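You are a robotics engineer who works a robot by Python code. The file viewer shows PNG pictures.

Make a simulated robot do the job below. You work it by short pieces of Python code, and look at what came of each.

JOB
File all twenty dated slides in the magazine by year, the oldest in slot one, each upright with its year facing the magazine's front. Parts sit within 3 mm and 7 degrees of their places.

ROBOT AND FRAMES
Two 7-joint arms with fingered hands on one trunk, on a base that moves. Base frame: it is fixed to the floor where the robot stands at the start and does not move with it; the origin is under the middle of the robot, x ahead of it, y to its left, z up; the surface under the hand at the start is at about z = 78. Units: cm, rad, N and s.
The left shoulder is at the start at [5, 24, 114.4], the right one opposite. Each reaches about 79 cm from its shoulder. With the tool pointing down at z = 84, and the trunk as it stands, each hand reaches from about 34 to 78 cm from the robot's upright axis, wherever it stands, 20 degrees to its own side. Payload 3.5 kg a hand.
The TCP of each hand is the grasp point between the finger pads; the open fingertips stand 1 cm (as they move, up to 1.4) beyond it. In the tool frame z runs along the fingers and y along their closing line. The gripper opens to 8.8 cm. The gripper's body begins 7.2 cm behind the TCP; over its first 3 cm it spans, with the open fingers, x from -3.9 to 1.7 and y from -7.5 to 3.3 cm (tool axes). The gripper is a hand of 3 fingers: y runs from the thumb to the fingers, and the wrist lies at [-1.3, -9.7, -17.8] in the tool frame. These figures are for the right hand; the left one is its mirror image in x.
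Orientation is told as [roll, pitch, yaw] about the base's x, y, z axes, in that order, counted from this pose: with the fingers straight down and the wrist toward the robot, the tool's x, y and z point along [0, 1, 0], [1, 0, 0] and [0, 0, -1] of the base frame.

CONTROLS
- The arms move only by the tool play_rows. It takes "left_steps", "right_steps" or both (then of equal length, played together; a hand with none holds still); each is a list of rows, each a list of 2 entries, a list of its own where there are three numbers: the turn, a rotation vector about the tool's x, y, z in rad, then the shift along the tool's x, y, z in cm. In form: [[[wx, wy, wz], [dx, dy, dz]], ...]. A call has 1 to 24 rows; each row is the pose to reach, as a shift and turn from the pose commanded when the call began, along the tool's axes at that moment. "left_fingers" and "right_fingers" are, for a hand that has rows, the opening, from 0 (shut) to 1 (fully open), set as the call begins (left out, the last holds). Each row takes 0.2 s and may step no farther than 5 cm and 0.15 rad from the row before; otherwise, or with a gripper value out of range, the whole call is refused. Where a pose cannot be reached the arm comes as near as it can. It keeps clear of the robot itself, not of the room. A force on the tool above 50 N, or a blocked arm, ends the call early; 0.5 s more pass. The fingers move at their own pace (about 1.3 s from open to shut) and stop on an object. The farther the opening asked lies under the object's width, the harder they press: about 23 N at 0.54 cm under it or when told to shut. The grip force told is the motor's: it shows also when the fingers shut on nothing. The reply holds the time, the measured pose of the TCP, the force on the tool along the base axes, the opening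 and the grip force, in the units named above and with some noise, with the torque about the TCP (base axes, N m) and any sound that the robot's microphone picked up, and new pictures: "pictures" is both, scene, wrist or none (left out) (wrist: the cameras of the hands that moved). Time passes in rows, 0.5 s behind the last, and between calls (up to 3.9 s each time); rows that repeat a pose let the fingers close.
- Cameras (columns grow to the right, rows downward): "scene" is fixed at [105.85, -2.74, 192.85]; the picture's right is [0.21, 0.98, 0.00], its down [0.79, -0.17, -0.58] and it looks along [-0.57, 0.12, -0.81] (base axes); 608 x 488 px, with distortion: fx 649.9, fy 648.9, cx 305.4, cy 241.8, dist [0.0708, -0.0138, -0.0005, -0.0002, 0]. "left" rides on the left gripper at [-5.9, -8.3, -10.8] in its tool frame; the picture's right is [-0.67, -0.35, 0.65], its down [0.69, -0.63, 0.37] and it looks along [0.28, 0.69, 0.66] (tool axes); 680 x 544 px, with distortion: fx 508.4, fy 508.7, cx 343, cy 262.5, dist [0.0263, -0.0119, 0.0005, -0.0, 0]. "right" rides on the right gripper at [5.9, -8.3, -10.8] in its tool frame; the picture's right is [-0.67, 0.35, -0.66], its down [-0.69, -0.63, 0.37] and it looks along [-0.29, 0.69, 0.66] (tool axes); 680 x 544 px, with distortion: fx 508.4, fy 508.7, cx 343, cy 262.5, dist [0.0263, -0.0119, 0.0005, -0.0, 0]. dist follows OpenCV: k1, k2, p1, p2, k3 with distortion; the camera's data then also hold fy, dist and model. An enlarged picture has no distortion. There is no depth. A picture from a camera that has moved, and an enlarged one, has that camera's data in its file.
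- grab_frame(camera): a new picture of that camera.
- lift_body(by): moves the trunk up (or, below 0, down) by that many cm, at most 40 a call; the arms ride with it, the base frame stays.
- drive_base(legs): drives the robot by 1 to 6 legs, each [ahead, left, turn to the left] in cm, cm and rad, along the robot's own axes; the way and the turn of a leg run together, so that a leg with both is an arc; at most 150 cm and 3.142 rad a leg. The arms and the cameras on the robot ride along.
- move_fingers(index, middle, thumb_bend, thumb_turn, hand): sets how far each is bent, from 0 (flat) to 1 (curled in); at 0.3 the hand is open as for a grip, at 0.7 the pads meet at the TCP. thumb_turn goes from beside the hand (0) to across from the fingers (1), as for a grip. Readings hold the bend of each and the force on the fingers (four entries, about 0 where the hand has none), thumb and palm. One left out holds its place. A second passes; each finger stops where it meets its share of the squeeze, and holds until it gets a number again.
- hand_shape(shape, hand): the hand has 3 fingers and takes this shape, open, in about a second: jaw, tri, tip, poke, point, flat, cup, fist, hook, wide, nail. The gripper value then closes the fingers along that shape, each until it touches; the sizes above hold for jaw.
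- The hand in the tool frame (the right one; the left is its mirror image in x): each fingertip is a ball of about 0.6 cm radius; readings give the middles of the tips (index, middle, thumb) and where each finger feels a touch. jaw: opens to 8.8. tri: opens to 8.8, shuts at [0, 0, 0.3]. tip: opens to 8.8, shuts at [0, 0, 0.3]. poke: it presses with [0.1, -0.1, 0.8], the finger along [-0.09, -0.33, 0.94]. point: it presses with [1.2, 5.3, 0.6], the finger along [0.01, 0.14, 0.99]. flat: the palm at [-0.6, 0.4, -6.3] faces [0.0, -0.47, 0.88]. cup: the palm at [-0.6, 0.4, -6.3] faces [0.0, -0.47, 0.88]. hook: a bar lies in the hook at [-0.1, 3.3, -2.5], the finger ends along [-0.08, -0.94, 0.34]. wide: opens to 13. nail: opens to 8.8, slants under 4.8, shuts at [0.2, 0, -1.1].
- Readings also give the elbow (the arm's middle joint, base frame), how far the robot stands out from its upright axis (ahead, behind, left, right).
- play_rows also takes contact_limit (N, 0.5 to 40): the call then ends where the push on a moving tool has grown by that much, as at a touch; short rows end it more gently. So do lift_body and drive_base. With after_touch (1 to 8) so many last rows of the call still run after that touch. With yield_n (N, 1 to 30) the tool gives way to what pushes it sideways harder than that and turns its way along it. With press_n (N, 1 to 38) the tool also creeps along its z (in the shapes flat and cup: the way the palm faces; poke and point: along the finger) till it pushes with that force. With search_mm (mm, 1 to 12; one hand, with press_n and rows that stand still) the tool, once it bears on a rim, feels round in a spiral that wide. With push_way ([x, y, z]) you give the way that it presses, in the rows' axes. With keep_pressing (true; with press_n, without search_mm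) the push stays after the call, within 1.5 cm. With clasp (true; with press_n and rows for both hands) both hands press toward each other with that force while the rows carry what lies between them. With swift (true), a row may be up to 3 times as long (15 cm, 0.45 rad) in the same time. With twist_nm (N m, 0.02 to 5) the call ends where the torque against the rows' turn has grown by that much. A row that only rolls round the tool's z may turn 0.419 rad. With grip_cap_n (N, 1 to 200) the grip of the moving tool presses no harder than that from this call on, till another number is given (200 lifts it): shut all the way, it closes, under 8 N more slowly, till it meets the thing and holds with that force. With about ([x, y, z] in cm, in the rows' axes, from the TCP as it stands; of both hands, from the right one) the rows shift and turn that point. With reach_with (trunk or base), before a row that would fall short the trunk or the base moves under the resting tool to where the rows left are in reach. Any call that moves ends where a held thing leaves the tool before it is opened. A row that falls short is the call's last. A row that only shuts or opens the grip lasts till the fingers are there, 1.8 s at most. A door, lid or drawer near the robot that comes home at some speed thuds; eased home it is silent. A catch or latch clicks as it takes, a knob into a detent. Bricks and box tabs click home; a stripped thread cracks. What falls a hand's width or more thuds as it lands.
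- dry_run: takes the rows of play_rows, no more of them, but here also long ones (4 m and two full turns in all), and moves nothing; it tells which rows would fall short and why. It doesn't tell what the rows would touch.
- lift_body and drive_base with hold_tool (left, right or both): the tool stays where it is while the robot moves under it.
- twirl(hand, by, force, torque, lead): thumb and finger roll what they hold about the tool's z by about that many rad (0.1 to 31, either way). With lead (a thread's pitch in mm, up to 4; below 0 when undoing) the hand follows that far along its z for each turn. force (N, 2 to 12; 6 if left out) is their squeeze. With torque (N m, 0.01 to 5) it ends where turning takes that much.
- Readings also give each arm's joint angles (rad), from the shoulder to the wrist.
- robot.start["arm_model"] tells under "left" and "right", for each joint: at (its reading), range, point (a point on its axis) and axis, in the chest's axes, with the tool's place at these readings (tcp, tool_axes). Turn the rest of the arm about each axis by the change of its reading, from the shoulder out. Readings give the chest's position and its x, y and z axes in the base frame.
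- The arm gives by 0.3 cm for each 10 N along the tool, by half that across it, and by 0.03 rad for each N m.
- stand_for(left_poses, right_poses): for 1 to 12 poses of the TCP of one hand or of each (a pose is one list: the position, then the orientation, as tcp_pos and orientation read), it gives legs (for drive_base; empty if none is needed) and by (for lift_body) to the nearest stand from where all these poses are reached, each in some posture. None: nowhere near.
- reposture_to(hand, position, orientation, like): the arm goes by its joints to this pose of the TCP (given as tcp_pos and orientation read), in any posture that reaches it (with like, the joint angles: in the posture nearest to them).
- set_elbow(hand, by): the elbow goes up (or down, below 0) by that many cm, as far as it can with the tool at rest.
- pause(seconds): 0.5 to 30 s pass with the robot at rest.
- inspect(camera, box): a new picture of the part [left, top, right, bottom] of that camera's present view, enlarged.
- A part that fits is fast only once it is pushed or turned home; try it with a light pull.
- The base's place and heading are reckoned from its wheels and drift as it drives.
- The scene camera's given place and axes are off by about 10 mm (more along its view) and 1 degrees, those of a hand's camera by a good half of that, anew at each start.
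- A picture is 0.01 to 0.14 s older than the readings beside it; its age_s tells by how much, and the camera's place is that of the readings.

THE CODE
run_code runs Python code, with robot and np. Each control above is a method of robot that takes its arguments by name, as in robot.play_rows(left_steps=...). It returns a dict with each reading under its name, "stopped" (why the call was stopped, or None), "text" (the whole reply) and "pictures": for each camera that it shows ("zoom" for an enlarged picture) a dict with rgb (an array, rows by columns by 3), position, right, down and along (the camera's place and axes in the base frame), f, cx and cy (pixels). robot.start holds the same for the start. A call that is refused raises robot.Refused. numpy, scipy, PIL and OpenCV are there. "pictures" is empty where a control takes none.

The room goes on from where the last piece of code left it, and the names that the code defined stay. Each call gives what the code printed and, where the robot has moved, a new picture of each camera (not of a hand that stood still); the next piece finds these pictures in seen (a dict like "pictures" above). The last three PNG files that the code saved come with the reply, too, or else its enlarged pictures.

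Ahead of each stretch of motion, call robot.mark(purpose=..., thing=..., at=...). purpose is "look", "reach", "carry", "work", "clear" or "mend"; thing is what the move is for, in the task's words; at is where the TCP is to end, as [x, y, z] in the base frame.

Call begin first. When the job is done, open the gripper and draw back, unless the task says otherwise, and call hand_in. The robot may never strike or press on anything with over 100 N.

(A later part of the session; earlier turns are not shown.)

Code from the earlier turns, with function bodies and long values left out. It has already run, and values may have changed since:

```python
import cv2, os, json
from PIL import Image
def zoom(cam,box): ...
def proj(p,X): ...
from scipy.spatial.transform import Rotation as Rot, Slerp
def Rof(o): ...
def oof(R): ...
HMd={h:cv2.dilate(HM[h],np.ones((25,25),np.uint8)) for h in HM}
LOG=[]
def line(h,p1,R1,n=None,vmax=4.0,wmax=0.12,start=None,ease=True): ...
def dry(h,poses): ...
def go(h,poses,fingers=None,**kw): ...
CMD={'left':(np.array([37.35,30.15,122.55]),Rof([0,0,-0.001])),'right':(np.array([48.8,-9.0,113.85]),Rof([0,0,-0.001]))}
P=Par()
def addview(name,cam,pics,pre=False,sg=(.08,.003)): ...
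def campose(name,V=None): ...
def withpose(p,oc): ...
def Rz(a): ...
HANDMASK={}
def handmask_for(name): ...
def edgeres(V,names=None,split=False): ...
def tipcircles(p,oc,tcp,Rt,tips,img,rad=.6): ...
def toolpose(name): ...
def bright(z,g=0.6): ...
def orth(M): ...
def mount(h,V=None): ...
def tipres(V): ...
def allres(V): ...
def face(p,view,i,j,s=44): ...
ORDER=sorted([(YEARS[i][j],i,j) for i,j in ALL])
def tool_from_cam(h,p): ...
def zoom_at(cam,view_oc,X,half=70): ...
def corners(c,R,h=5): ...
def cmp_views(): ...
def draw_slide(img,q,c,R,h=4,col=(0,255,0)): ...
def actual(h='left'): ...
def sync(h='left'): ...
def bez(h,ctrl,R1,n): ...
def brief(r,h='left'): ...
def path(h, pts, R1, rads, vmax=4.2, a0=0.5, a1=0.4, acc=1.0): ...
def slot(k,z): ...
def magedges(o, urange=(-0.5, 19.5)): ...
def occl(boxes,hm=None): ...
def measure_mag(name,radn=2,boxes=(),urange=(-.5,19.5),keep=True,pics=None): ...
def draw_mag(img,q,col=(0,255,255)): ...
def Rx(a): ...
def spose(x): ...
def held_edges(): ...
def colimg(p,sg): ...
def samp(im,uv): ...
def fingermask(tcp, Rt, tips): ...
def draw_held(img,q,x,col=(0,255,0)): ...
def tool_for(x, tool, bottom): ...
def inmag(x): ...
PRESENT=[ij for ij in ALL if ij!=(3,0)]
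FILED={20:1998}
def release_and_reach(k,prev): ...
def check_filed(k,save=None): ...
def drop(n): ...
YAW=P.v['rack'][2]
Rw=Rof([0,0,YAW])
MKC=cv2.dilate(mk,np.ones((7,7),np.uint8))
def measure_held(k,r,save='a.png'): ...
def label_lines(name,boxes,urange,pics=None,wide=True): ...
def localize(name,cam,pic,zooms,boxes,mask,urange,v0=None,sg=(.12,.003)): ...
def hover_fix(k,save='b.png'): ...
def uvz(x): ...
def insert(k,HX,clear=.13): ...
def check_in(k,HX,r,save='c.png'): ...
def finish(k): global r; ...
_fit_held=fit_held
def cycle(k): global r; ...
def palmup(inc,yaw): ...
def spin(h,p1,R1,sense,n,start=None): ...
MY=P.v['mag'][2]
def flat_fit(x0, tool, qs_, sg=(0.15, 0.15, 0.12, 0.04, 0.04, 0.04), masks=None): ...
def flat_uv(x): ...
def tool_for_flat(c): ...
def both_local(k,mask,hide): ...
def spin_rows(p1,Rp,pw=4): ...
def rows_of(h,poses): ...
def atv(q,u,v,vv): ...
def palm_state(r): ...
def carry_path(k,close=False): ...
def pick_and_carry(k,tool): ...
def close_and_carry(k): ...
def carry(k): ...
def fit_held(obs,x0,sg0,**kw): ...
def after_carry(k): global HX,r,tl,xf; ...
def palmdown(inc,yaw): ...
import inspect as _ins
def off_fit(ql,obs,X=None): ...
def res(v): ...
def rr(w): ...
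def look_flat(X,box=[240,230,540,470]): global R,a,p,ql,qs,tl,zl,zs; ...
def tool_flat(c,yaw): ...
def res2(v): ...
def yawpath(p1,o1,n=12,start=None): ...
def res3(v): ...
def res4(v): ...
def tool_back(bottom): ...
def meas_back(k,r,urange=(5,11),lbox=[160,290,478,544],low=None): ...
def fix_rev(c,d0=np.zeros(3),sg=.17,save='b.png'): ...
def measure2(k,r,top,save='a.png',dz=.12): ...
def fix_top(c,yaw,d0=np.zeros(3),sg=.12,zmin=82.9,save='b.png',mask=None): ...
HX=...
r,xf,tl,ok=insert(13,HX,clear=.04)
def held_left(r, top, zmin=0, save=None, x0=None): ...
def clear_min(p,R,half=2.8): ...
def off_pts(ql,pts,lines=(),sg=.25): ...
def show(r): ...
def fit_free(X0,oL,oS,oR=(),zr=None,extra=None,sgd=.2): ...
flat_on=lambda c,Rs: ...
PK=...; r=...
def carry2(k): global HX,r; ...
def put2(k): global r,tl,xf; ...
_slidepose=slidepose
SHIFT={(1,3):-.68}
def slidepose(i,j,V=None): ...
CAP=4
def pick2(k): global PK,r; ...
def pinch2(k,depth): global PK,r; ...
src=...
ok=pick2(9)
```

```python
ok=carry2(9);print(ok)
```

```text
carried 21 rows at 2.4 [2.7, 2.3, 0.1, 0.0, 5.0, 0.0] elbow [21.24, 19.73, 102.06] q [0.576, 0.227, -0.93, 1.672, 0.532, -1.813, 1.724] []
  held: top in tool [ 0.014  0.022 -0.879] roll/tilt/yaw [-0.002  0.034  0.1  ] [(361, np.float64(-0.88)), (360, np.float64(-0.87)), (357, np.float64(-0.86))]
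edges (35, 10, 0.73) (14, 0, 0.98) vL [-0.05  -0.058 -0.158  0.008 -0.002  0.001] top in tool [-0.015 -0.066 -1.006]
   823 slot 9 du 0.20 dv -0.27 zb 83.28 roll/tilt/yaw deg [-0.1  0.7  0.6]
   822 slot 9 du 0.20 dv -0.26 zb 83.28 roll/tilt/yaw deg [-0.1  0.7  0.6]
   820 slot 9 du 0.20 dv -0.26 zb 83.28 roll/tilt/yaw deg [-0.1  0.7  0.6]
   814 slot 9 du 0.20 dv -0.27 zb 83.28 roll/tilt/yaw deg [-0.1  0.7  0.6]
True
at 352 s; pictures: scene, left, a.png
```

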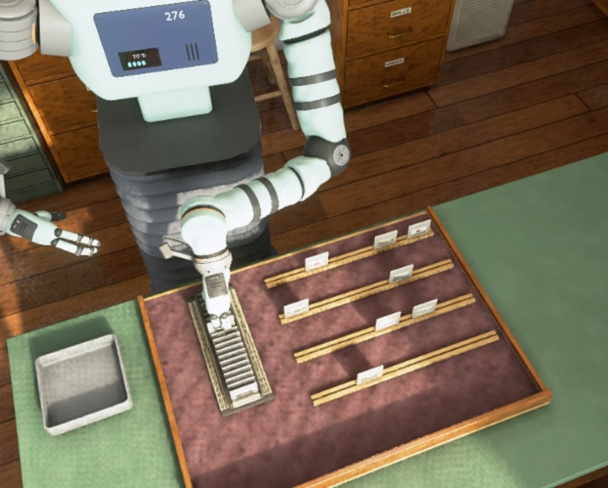

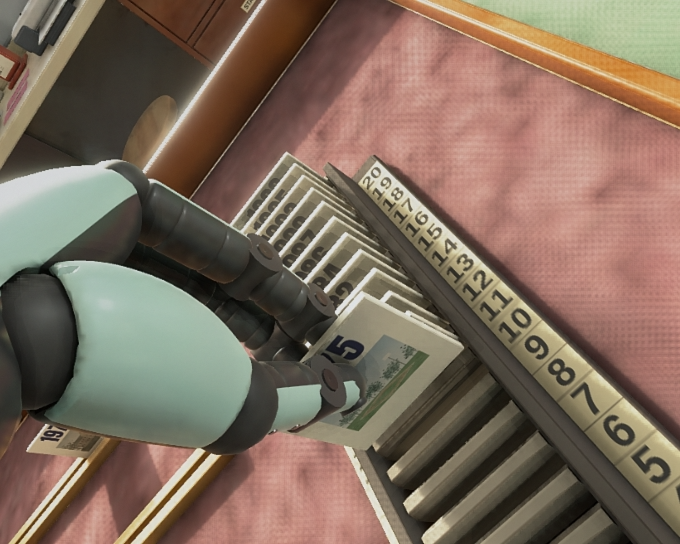

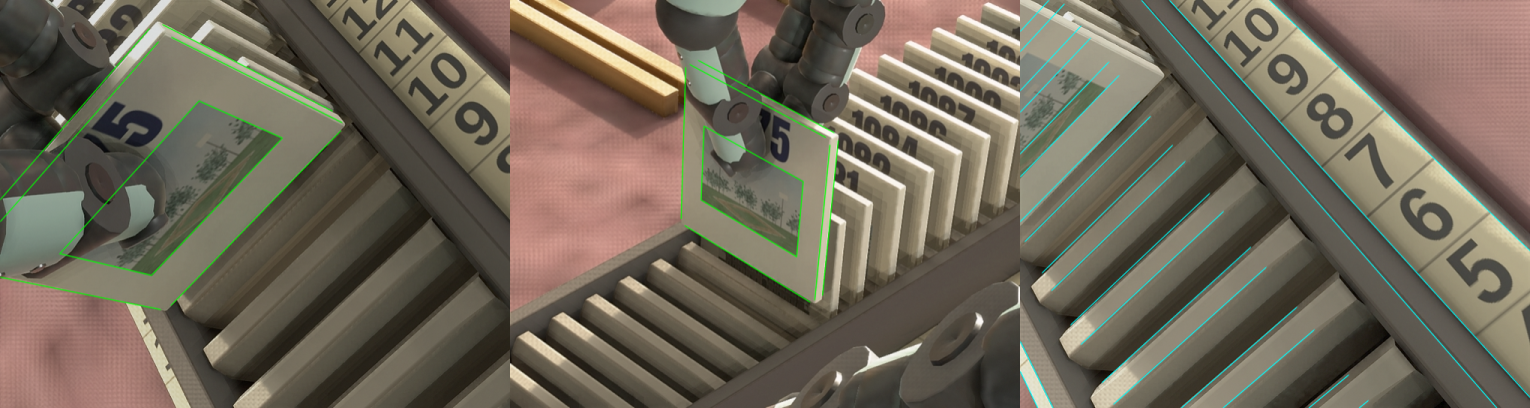

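```python
def release_and_reach(k,prev):
    yr,i,j=ORDER[k-1];sync();a,Ra=CMD['left'];c,_=slidepose(i,j);hov=c+Rz(YAW)@[.25,.05,2.3]
    Pp=[(a+[0,0,.08],Ra)]+path('left',[np.r_[a[:2],88.6],np.r_[hov[:2],88.6],hov],Rw,[(1.6,3),(3,1.8)],a0=.3)
    t=dry('left',Pp)
    if 'every row' not in t: print(t);return None
    robot.mark(purpose='reach',thing=f'slide {yr} (letting go of {prev})',at=(c+[0,0,-.8]).tolist())
    r=go('left',Pp,fingers=0.3);return r
def put2(k,clear=-.25):
    global r,xf,tl
    r,xf,tl,ok=insert(k,HX,clear=clear);b,e=uvz(xf)
    if r['stopped'] or abs(b[0]-(k-1)*1.202)>.15 or abs(b[1])>.16 or b[2]>82.03 or np.abs(e).max()>2.5:print('insert check failed');return False
    return finish(k)
print(put2(9))
```

```text
aim bottom z 81.99 force [-0.5, -0.7, 0.2] [3.2, 2.5, 0.0, 0.0, 5.7, 0.0]
(22, 9, 0.56) (12, 0, 1.03) rigid: slot 9 du 0.00 dv 0.35 zb 81.88 roll/tilt/yaw deg [-0.2  0.2 -0. ] 
   fit: slot 9 du 0.32 dv 0.31 zb 81.68 roll/tilt/yaw deg [-1.8 -0.4  0.6]
insert check failed
False
at 353 s; pictures: scene, left, c.png
```

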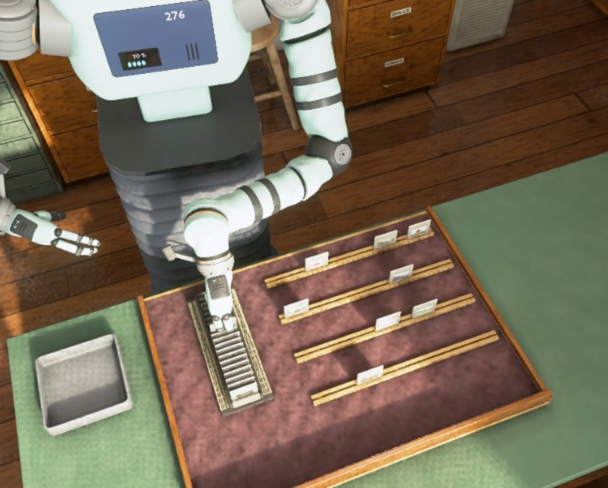

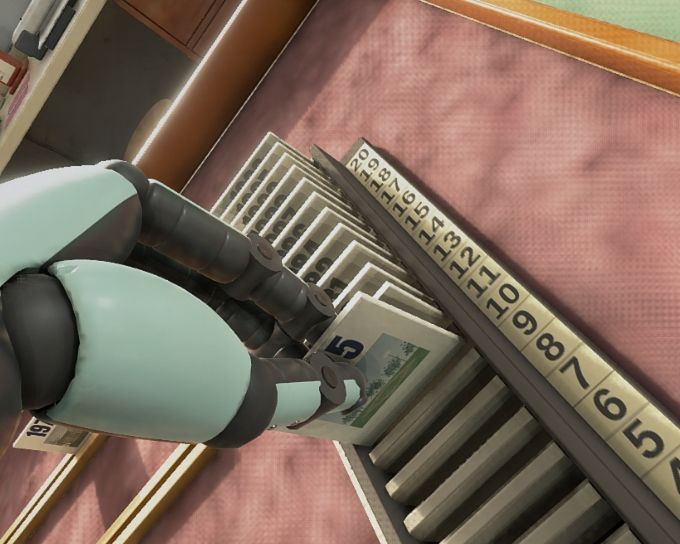

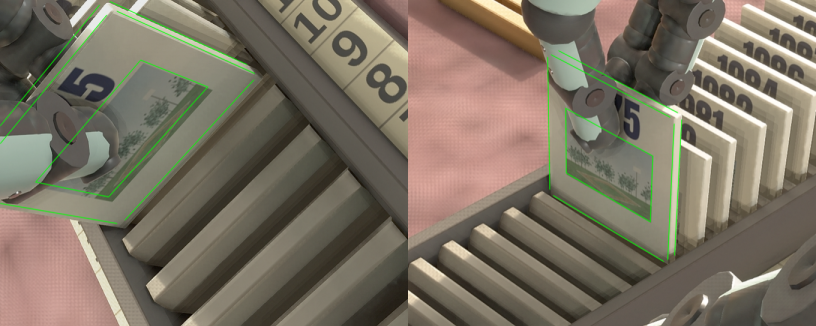

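```python
print(r['left_tcp_pos'],r['left_contact_force'],CMD['left'][0]);t_,e_,im=held_left(r,-.9,82.4)
z1=zoom('left',[320,310,520,470]);z2=zoom('right',[325,150,415,222]);Image.fromarray(np.hstack([bright(z1,.7),bright(z2,.7)])).save('b.png')
HX=measure2(9,r,-1.0)
```

```text
[44.92, -6.13, 86.01] [-0.5, -0.7, 0.2] [44.814 -6.293 85.99 ]
  held: top in tool [ 0.04   0.005 -0.895] roll/tilt/yaw [-0.035  0.025  0.097] [(277, np.float64(-0.9)), (275, np.float64(-0.88)), (273, np.float64(-0.86))]
edges (22, 9, 0.59) (14, 0, 0.98) vL [-0.001 -0.095 -0.251 -0.002 -0.001 -0.002] top in tool [ 0.18   0.288 -0.695]
   616 slot 9 du 0.37 dv 0.33 zb 81.60 roll/tilt/yaw deg [-2.3  0.3  0.4]
   615 slot 9 du 0.36 dv 0.32 zb 81.60 roll/tilt/yaw deg [-2.3  0.4  0.4]
   612 slot 9 du 0.36 dv 0.32 zb 81.61 roll/tilt/yaw deg [-2.3  0.3  0.4]
   610 slot 9 du 0.35 dv 0.32 zb 81.61 roll/tilt/yaw deg [-2.4  0.5  0.4]
at 353 s; pictures: b.png, a.png
```

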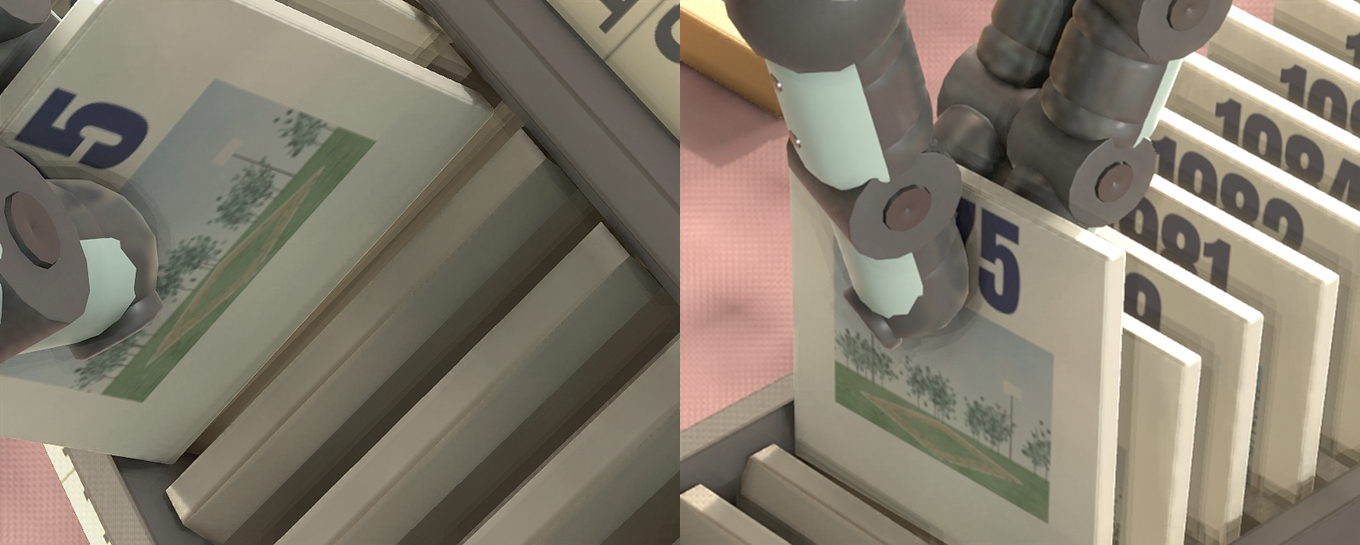

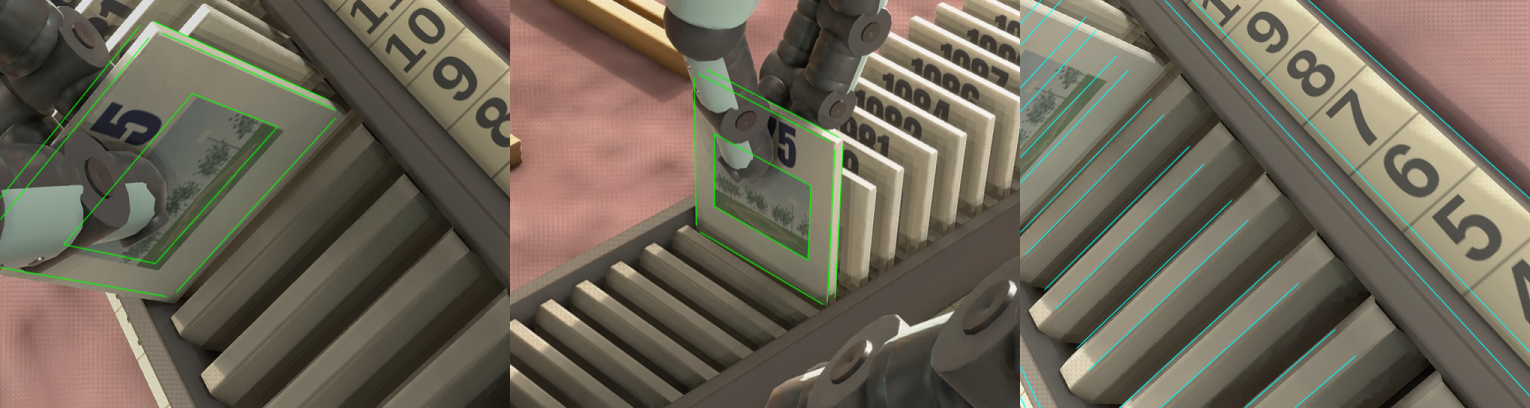

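```python
z1=zoom('left',[330,300,610,524]);z2=zoom_at('right',campose('R6'),corners(slot(9,86.5),Rz(MY),6.5)) if 'v_R6' in P.v else None
Image.fromarray(bright(z1,.75)).save('a.png');Image.fromarray(bright(z2,.75)).save('b.png')
zs_=zoom_at('scene',campose('sc'),corners(slot(9,86.5),Rz(MY),7));Image.fromarray(zs_['rgb']).save('c.png')
print(CMD['left'][0],actual()[0])
```

```text
[44.814 -6.293 85.99 ] [44.773 -5.842 86.145]
at 353 s; pictures: a.png, b.png, c.png
```

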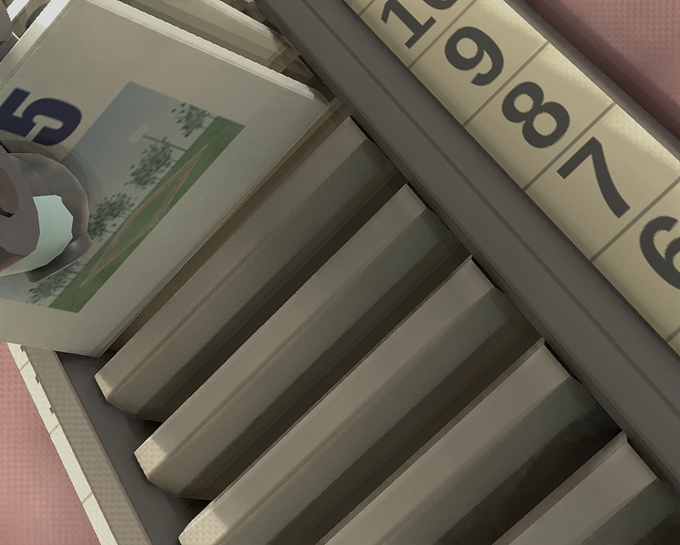

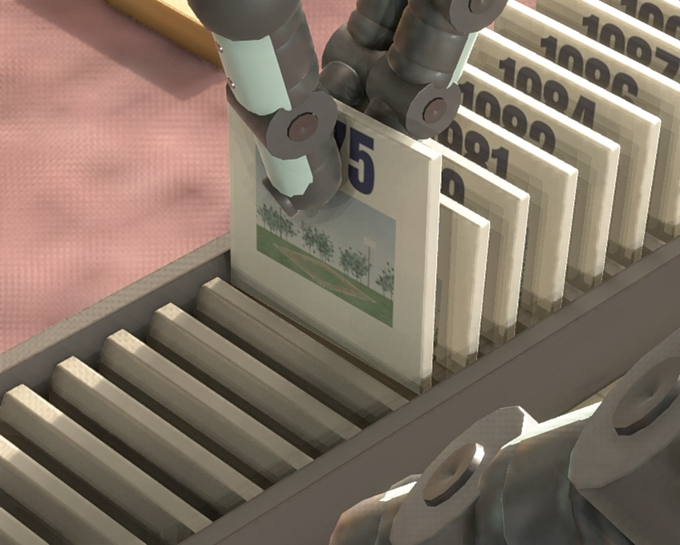

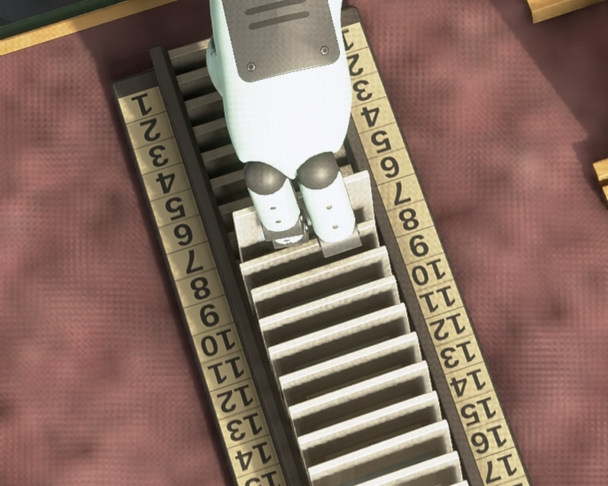

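```python
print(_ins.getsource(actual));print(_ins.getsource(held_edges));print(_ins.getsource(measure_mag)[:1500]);
for _ in range(4): print(actual()[0])
print(P.v['mag'])
```

```text
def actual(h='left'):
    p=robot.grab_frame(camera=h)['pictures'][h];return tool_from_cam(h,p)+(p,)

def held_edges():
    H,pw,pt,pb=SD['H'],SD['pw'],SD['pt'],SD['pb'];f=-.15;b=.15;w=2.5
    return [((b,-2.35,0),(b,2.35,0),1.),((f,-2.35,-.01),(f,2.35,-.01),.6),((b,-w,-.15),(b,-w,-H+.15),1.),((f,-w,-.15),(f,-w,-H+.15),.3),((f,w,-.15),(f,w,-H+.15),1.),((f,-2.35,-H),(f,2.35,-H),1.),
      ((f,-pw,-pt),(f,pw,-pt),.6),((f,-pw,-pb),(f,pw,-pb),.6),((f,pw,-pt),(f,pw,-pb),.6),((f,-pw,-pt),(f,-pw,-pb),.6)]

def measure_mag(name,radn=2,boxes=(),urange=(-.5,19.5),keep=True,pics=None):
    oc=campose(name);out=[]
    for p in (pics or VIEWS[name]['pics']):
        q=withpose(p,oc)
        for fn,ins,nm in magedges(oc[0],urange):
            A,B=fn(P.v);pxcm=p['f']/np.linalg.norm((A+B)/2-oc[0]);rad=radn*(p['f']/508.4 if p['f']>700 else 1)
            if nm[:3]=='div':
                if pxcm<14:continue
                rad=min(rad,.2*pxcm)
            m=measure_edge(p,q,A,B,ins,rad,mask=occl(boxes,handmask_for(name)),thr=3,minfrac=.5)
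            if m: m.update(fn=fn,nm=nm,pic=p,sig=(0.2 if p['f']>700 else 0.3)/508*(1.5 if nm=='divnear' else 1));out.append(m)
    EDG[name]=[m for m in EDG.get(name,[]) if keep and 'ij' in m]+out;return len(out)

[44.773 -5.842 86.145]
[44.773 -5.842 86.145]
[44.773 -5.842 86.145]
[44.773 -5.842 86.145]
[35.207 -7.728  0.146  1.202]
at 353 s; pictures: none, as the robot has not moved
```

```python
k=9
a,R,p=actual();zl=zoom('left',[285,290,565,514]);zl2=zoom('left',[380,304,680,544])
Rg=Rz(MY);box=[(slot(9,87.0),Rg)]+[(slot(m,85.2),Rg) for m in FILED if m<=k+3]
print(FILED.keys())
res=[]
for v0 in ([0,0,0,.008,-.002,0],[0.04,-.25,-.1,.008,-.002,0],[.04,-.45,-.15,.008,-.002,0],[.15,-.3,-.13,.008,-.002,0],[.1,-.15,0,.008,-.002,0]):
    n=localize('Lh','left',p,[zl2],box,MKC,(k-8,k+.5),v0=np.array(v0,float),sg=(.15,.004));print(n,P.v['v_Lh'].round(3),toolpose('Lh')[0]);res.append((n,P.v['v_Lh'].copy()))
    im=bright(zl2,.7);draw_mag(im,withpose(zl2,campose('Lh')));res[-1]+=(im,);drop('Lh')
Image.fromarray(np.hstack([res[0][2],res[2][2]])).save('a.png')
```

```text
dict_keys([20, 19, 18, 17, 16, 15, 14, 13, 12, 11, 10])
(24, 9, 0.79) [-0.005 -0.124 -0.251  0.004 -0.004 -0.002] [44.767 -5.966 85.894]
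(30, 9, 0.82) [-0.011 -0.339 -0.106  0.012 -0.001 -0.   ] [44.762 -6.181 86.039]
(30, 9, 0.83) [-0.011 -0.339 -0.106  0.013 -0.001 -0.   ] [44.762 -6.181 86.039]
(30, 9, 0.82) [-0.01  -0.338 -0.108  0.012 -0.001 -0.   ] [44.762 -6.18  86.037]
(31, 9, 0.81) [-0.011 -0.338 -0.104  0.012 -0.    -0.   ] [44.762 -6.18  86.041]
at 353 s; pictures: a.png
```

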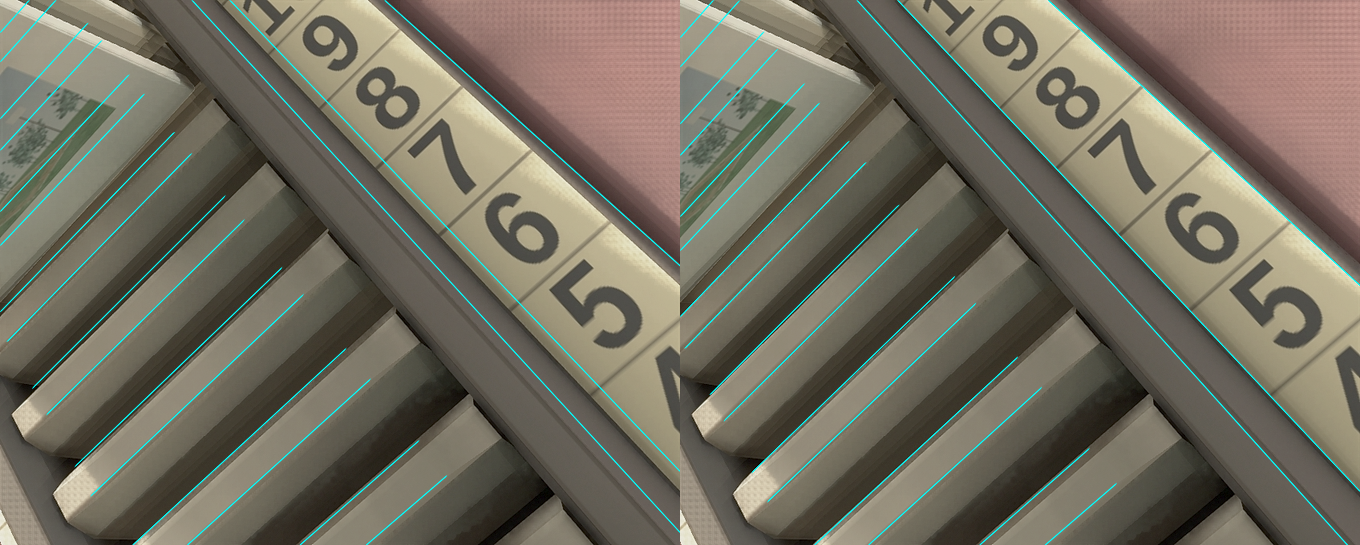

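```python
n=localize('Lh','left',p,[zl2],box,MKC,(k-8,k+.5),v0=res[2][1],sg=(.15,.004));tool=toolpose('Lh');a,Rt=tool
rr=LOG[-1][2];tips=np.array(rr['left_fingertips']);print(tips,rr['left_finger forces'],rr['left_contact_force'])
pr=robot.grab_frame(camera='right')['pictures']['right'];addview('Rh','right',[pr]);P.v['v_Rh']=P.v['v_R6'].copy()
c0=a+Rt@[0,-.05,-.9]
zr=zoom_at('right',campose('Rh'),corners(c0,Rg,6));n2=localize('Rh','right',pr,[zr],box,HMd['right'],(-.5,k-.5),P.v['v_R6'],sg=(.05,.002))
ql=withpose(zl,campose('Lh'));qr=withpose(zr,campose('Rh'));fm=fingermask(a,Rt,tips);hm=handmask_for('Lh');hr=handmask_for('Rh')
obs=[(zl,ql,lambda q,X:hm(q,X)|(X[:,2]<81.9)),(zr,qr,lambda q,X:fm(q,X)|hr(q,X)|(X[:,2]<82.4))]
F=[]
for s,(du,dv,dz) in enumerate([(0,0,0),(.1,0,0),(-.1,0,0),(0,.15,0),(0,-.15,0),(0,0,-.15)]):
    x0=np.r_[slot(9,86.95+dz)+Rg@[du,dv+.1,0],0,0,MY]
    F.append(_fit_held(obs,x0,[.1,.13,.12,.025,.03,.03],seed=s,N=700,it=10))
for f in sorted(F,key=lambda f:-f[1]):print(round(f[1]),inmag(f[0]),Rt.T@(f[0][:3]-a))
x,_=max(F,key=lambda f:f[1]);ims=[]
for p_,q,_ in obs:
    im=bright(p_,.8);draw_held(im,q,x);ims.append(cv2.resize(im,(680,544)))
Image.fromarray(np.hstack(ims)).save('a.png');drop('Lh');drop('Rh')
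```

```text
[[-0.5   0.62  0.31]
 [ 0.86  0.57  0.47]
 [ 0.02 -0.63  0.42]] [3.2, 2.5, 0.0, 0.0, 5.7, 0.0] [-0.5, -0.7, 0.2]
650 slot 9 du 0.03 dv 0.01 zb 82.00 roll/tilt/yaw deg [-1.4 -0.9  0.1] [ 0.012 -0.081 -0.944]
649 slot 9 du 0.03 dv 0.01 zb 82.00 roll/tilt/yaw deg [-1.4 -0.9  0.1] [ 0.013 -0.078 -0.942]
649 slot 9 du 0.03 dv 0.01 zb 82.00 roll/tilt/yaw deg [-1.4 -0.8  0.1] [ 0.017 -0.075 -0.939]
648 slot 9 du 0.03 dv 0.01 zb 82.00 roll/tilt/yaw deg [-1.3 -0.9  0.1] [ 0.011 -0.08  -0.944]
648 slot 9 du 0.03 dv 0.01 zb 82.00 roll/tilt/yaw deg [-1.4 -0.9  0.1] [ 0.014 -0.077 -0.94 ]
647 slot 9 du 0.03 dv 0.01 zb 82.00 roll/tilt/yaw deg [-1.4 -0.8  0.1] [ 0.016 -0.075 -0.938]
at 353 s; pictures: a.png
```

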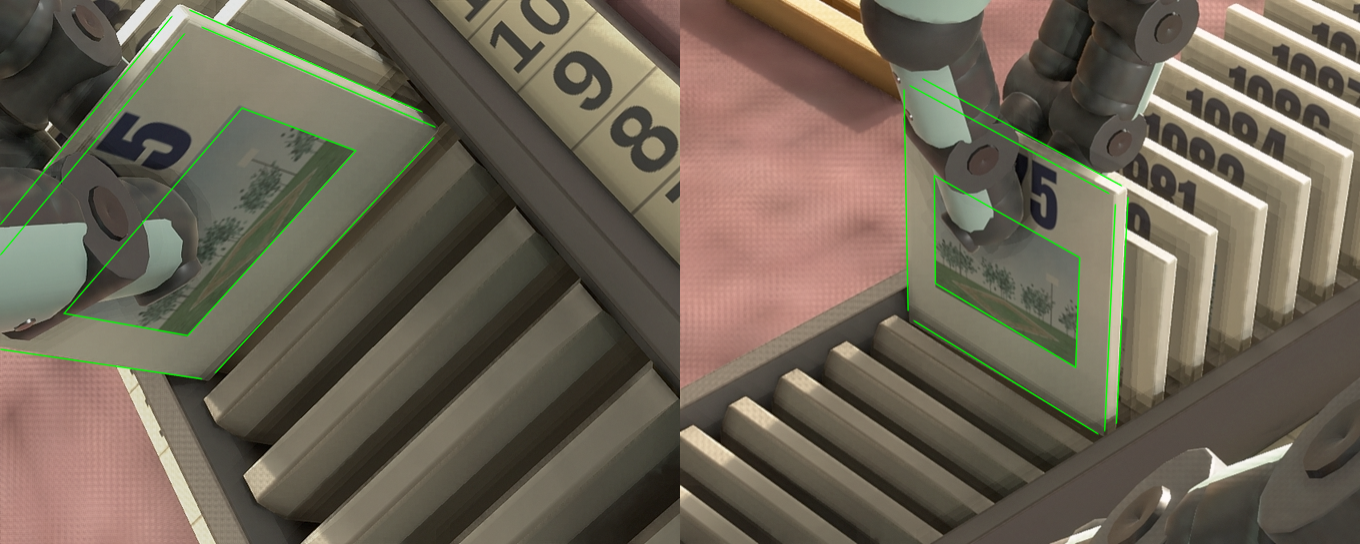

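```python
_loc0=localize
def localize(name,cam,pic,zooms,boxes,mask,urange,v0=None,sg=(.12,.003)):
    if cam=='left' and v0 is None:
        # try the reading and the commanded pose as starts, keep the one that locks on most edges
        a_,_=tool_from_cam('left',pic);best=None
        for w in (0,.5,1):
            d=np.clip((CMD['left'][0]-a_)*w,-.5,.5);v=np.r_[d,.008,-.002,0]
            n=_loc0(name,cam,pic,zooms,boxes,mask,urange,v,sg);s=n[0]-6*n[2]
            if best is None or s>best[0]:best=(s,P.v['v_'+name].copy())
            drop(name)
        return _loc0(name,cam,pic,zooms,boxes,mask,urange,best[1],sg)
    return _loc0(name,cam,pic,zooms,boxes,mask,urange,v0,sg)
print(finish(9))
```

```text
t 357.5 None elbow [15.19, 39.14, 109.82] q [0.384, 0.944, -0.672, 1.719, 0.756, -1.157, 1.265] []
SEATED 1975 slot 9 du 0.03 dv -0.04 zb 80.18 roll/tilt/yaw deg [-0.4 -0.4  0. ]
True
at 358 s; pictures: scene, left, d.png
```

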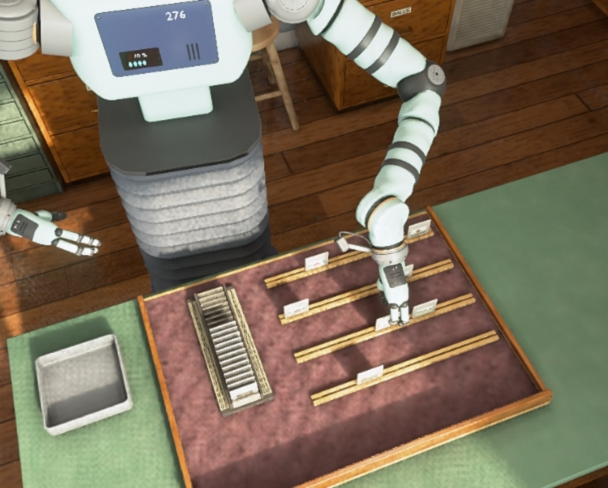

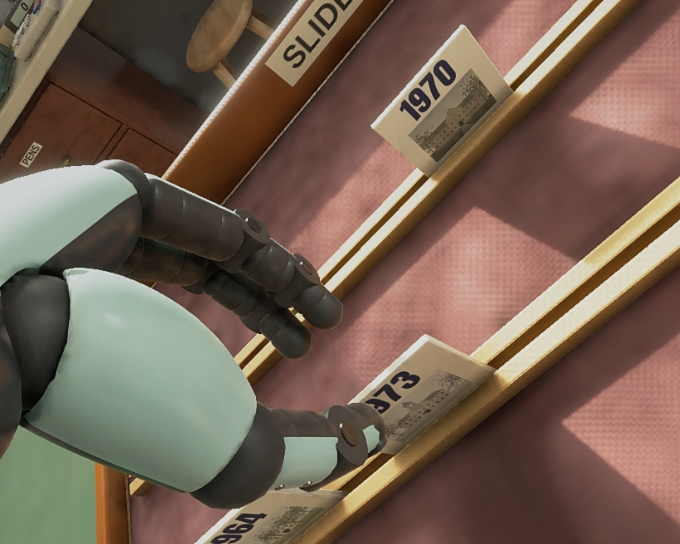

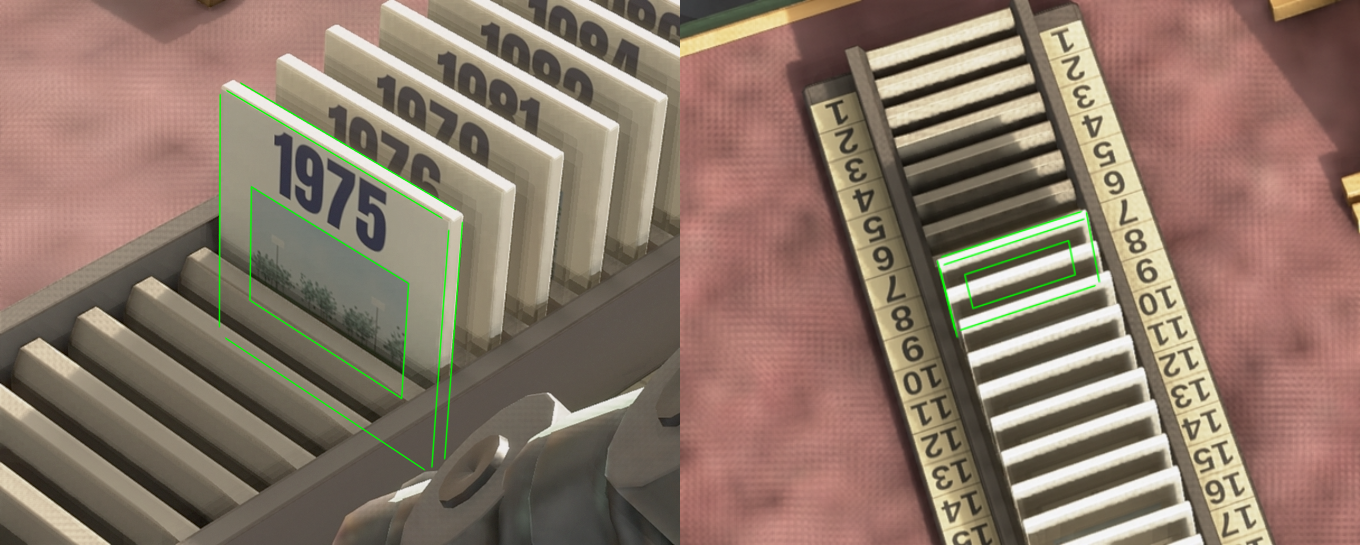

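```python
def pick3(k,dep=-.72):
    global r,PK
    yr,i,j=ORDER[k-1];c,Rs=slidepose(i,j);yw=P.v['rack'][2];Rg=Rof([0,0,yw])
    tool=fix_top(c,yw,np.array([-.15,-.03,-.05]),sg=.15,zmin=80.45)
    if np.abs(Rs.T@(tool[0]-c)-[.1,0,2.2]).max()>.7:print('hover off');return False
    CMD['left']=tool;g=c+Rs@[.12,0,dep]
    robot.mark(purpose='reach',thing=f'slide {yr}',at=g.tolist())
    d0=tool[0]-actual()[0];r=go('left',line('left',g,Rg,n=4))
    if r['stopped']:return False
    tl=fix_top(c,yw,d0,sg=.1,zmin=80.45);d=Rs.T@(tl[0]-c)
    if not(-.95<d[2]<-.58 and -.08<d[0]<.34 and abs(d[1])<.4): print('grasp pose off',d);CMD['left']=tl;return False
    return pinch2(k,d[2])
ok=pick3(8);print(ok,PK)
```

```text
d [-0.055 -0.022 -0.055] [([-0.06, -0.03, -0.04], 197), ([-0.06, -0.02, -0.05], 197), ([-0.07, -0.03, -0.03], 195)] tcp-slide [ 0.148 -0.158  2.03 ]
d [-0.122 -0.029 -0.13 ] [([-0.12, -0.03, -0.13], 177), ([-0.11, -0.02, -0.14], 173), ([-0.18, -0.07, -0.06], 167)] tcp-slide [ 0.205 -0.09  -0.85 ]
closed 360.6 [1.9, 2.9, 0.0, 0.0, 4.8, 0.0] [[-0.58, 0.3, 0.45], [1.09, 0.25, 0.43], [-0.03, -0.96, 0.41]] [0.06, 0.25, 0.12]
  held: top in tool [ 0.185 -0.35  -0.735] roll/tilt/yaw [-0.018 -0.043  0.007] [(148, np.float64(-0.73)), (141, np.float64(-0.69)), (141, np.float64(-0.62))]
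lifted [2.6, 2.2, 0.0, 0.0, 4.8, 0.1] [0.0, -0.6, -0.1]
  held: top in tool [ 0.047 -0.355 -0.969] roll/tilt/yaw [0.006 0.048 0.007] [(247, np.float64(-0.73)), (296, np.float64(-0.97)), (242, np.float64(-0.71))]
True (array([ 0.047, -0.355, -0.969]), array([0.006, 0.048, 0.007]))
at 362 s; pictures: scene, left, b.png, c.png
```

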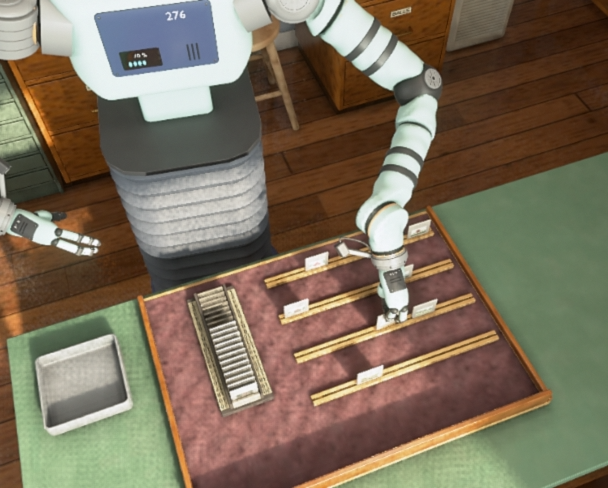

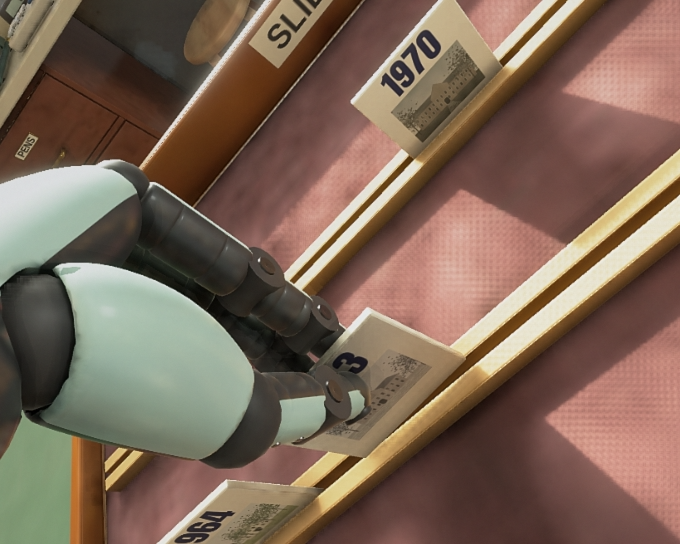

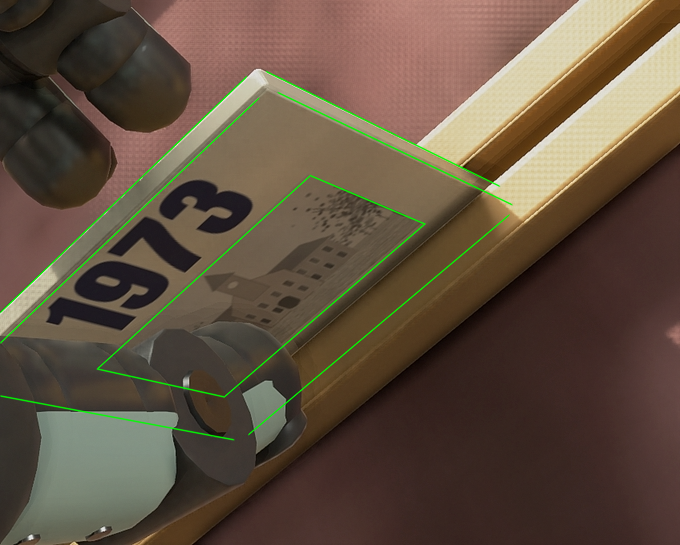

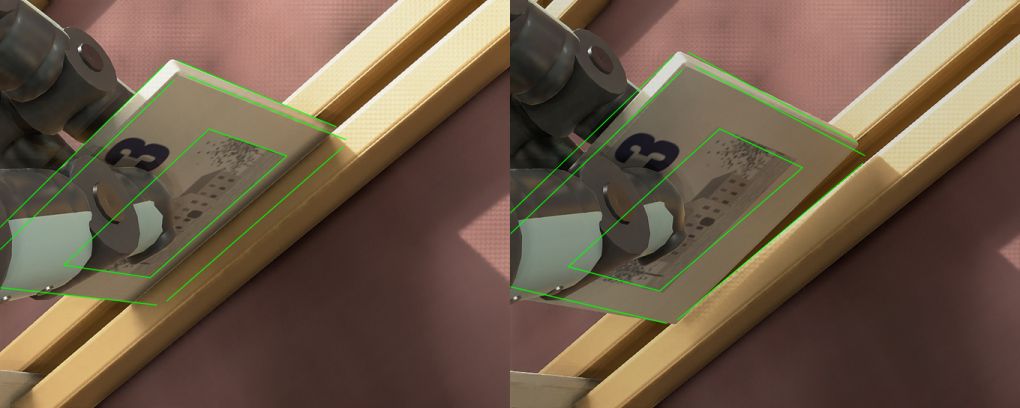

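```python
import dis
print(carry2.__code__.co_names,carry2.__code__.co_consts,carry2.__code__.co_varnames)
t1,e1,i1=held_left(r,-.8,80.8);Image.fromarray(i1).save('c.png')
```

```text
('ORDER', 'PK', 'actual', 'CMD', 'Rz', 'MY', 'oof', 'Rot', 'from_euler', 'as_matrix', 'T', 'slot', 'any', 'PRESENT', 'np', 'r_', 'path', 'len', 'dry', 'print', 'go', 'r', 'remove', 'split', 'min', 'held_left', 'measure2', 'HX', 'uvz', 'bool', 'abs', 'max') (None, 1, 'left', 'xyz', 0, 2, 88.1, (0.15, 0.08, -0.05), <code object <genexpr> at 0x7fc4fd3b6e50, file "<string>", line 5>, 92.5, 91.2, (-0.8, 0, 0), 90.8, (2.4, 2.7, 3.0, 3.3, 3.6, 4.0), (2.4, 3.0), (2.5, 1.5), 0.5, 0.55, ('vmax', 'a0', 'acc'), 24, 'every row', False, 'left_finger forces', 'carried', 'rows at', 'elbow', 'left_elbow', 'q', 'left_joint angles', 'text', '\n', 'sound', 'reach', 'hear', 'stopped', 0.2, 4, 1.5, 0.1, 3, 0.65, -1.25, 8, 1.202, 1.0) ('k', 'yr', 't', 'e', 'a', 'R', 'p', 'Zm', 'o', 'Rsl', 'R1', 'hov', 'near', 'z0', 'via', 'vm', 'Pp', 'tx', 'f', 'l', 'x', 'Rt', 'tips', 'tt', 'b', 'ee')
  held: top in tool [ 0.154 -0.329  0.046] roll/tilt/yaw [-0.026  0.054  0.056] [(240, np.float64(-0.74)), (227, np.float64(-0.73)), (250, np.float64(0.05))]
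at 362 s; pictures: c.png
```

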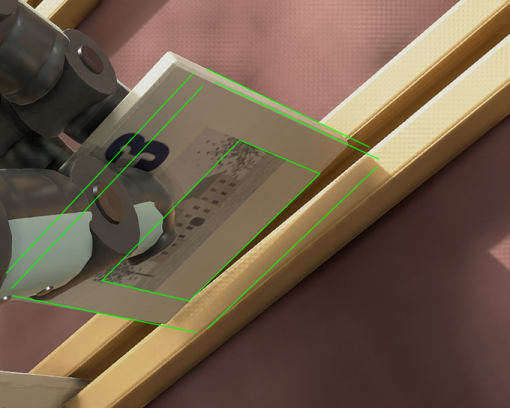

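```python
def held_left(r,top,zmin=0,save=None,x0=None):
    a,R,p=actual();addview('La','left',[p],sg=(.06,.003));HANDMASK['La']=MKC;a,R=toolpose('La')
    zl=zoom('left',[275,280,555,504]);hm=handmask_for('La');ql=withpose(zl,campose('La'));tips=np.array(r['left_fingertips']);o=oof(R)
    pin=(tips[2]+.66*tips[0]+.34*tips[1])/2;pin[1]+=.03;Pw=a+R@pin;dy=(tips[0,1]-tips[1,1])/(tips[1,0]-tips[0,0])
    pr=lambda xs,Rs:(np.einsum('ni,ni->n',Pw-xs[:,:3],Rs[:,:,0])/.06)**2
    F=[]
    for s,(tilt,tz) in enumerate(((.01,0),(.07,0),(.13,0),(.07,.35))):
        x0=np.r_[a+R@[0,pin[1]+tilt*(.25-top-tz),top+tz],0,o[1]+tilt,o[2]+.5*dy]
        F.append(_fit_held([(zl,ql,lambda q,X:hm(q,X)|(X[:,2]<zmin))],x0,[.08,.1,.14,.025,.05,.05],prior=pr,seed=s,N=600,it=10))
    # judge all fits on the same points, with the top edge and the picture window counting most
    def judge(x):
        c,Rr=spose(x);s=0;n=0;t_=np.linspace(0,1,30)[:,None];im=colimg(zl,1.2)
        for (A,B,w),w2 in zip(held_edges(),(2,1,1,0,1,.5,1,1,1,1)):
            X=c+(np.array(A)+(np.array(B)-A)*t_)@Rr.T;uv=proj(ql,X);d=uv[-1]-uv[0];d/=np.linalg.norm(d);nr=np.array([-d[1],d[0]])
            ok=~hm(ql,X)&(X[:,2]>zmin)&(uv[:,0]>6)&(uv[:,0]<674)&(uv[:,1]>6)&(uv[:,1]<538)
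            if ok.sum()>2:
                g=np.linalg.norm(samp(im,(uv+nr*1.5)[None])-samp(im,(uv-nr*1.5)[None]),axis=2)[0][ok];s+=w2*np.sqrt(np.minimum(g,25)).sum();n+=w2*ok.sum()
        return s/max(n,1)
    J=[judge(f[0]) for f in F];x=F[int(np.argmax(J))][0];im=bright(zl,.85);draw_held(im,ql,x);drop('La')
    t=R.T@(x[:3]-a);print('  held: top in tool',t,'roll/tilt/yaw',(x[3:]-[0,o[1],o[2]]).round(3),[(round(f[1]),round(float(j),2),round(float((R.T@(f[0][:3]-a))[2]),2),round(float(f[0][4]-o[1]),2)) for f,j in zip(F,J)])
    return t,x[3:]-[0,o[1],o[2]],cv2.resize(im,(510,408),interpolation=cv2.INTER_AREA)
t1,e1,i1=held_left(r,-.75,80.45);Image.fromarray(cv2.resize(i1,None,fx=1.6,fy=1.6)).save('c.png')
```

```text
held: top in tool [ 0.173 -0.337 -0.729] roll/tilt/yaw [-0.001  0.001  0.079] [(247, 3.05, -0.73, 0.0), (244, 3.05, -0.72, 0.0), (236, 3.04, -0.71, 0.0), (232, 2.55, -0.61, 0.01)]
at 362 s; pictures: c.png
```

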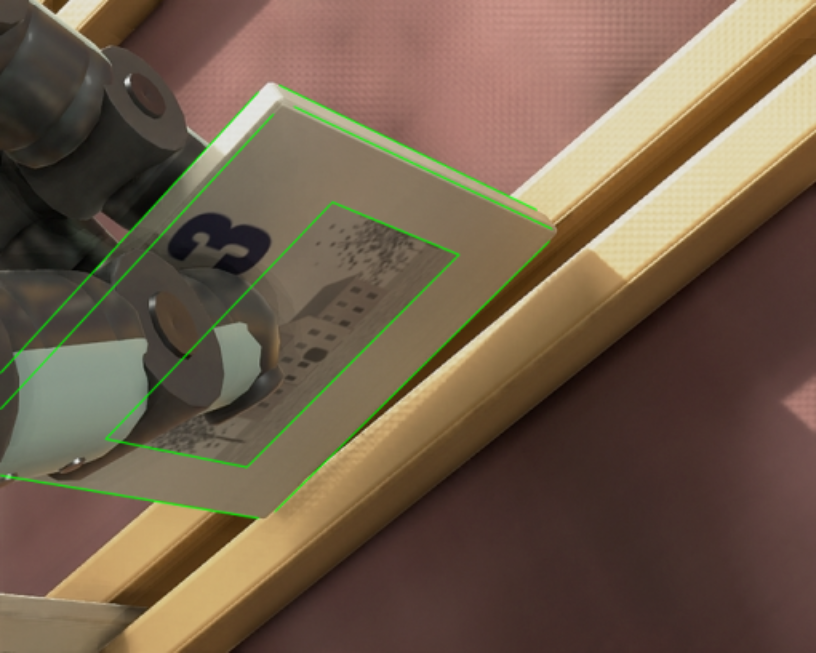

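```python
PK=(t1,e1);ok=carry2(8);print(ok)
```

```text
carried 21 rows at 2.4 [2.6, 1.9, 0.0, 0.1, 4.8, 0.0] elbow [22.37, 20.09, 102.83] q [0.613, 0.265, -0.998, 1.709, 0.604, -1.848, 1.824] []
  held: top in tool [ 0.159 -0.309 -0.754] roll/tilt/yaw [0.001 0.039 0.094] [(369, 3.22, -0.75, 0.04), (344, 3.23, -0.75, 0.04), (326, 2.85, -0.78, 0.06), (379, 2.76, 0.0, 0.1)]
edges (34, 10, 0.68) (14, 0, 1.09) vL [-0.001 -0.157  0.06   0.011 -0.01  -0.001] top in tool [ 0.139 -0.353 -0.892]
   723 slot 8 du -0.18 dv -0.24 zb 83.25 roll/tilt/yaw deg [0.1 1.8 0.4]
   722 slot 8 du -0.18 dv -0.24 zb 83.24 roll/tilt/yaw deg [0.1 1.8 0.4]
   721 slot 8 du -0.18 dv -0.24 zb 83.25 roll/tilt/yaw deg [0.1 1.8 0.4]
   716 slot 8 du -0.18 dv -0.24 zb 83.25 roll/tilt/yaw deg [0.1 1.8 0.4]
True
at 367 s; pictures: scene, left, a.png
```

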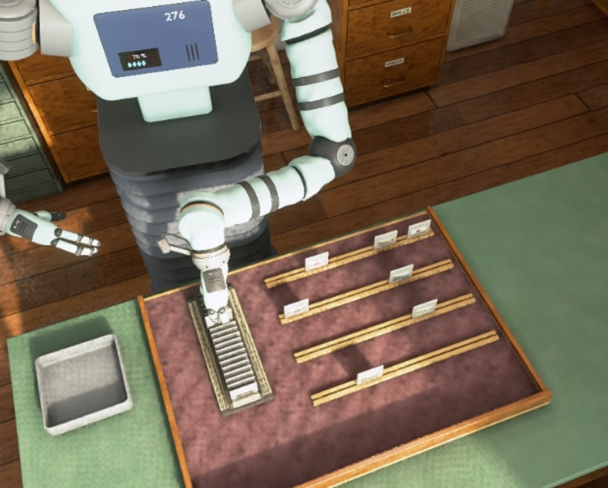

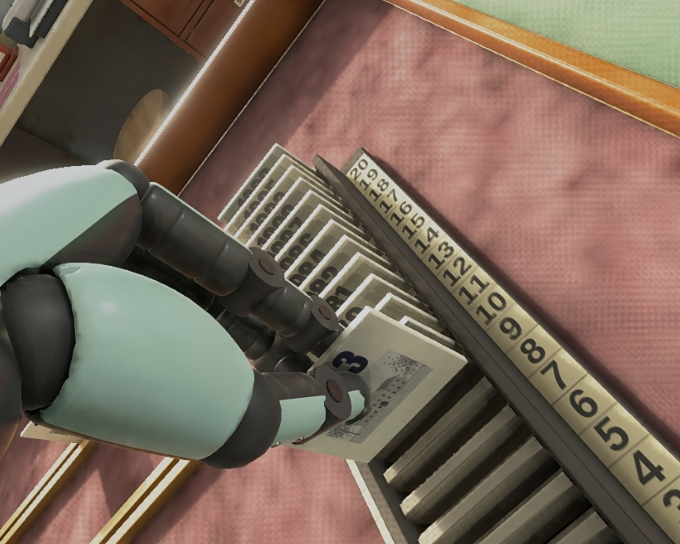

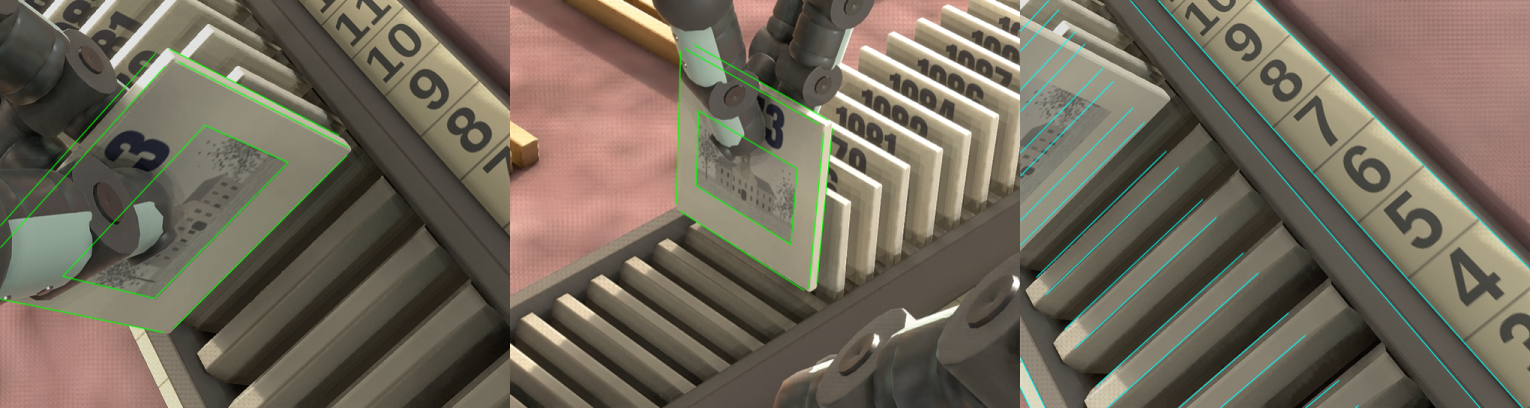

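```python
print(put2(8,clear=-.25))
```

```text
STOPPED stopped in row 5 (left hand): the force on the tool changed by as much as was asked; the commanded pose now lies on the row's line, as far along as the tool got
aim bottom z 81.87 force [-0.4, -0.6, 1.1] [4.2, 2.2, 0.1, 0.0, 4.9, 0.0]
(33, 11, 0.83) (12, 0, 1.05) rigid: slot 8 du 0.09 dv 0.01 zb 82.05 roll/tilt/yaw deg [0.2 0.4 0.4] 
   fit: slot 8 du -0.02 dv -0.11 zb 81.97 roll/tilt/yaw deg [-0.5  2.2  0.9]
insert check failed
False
at 369 s; pictures: scene, left, c.png
```

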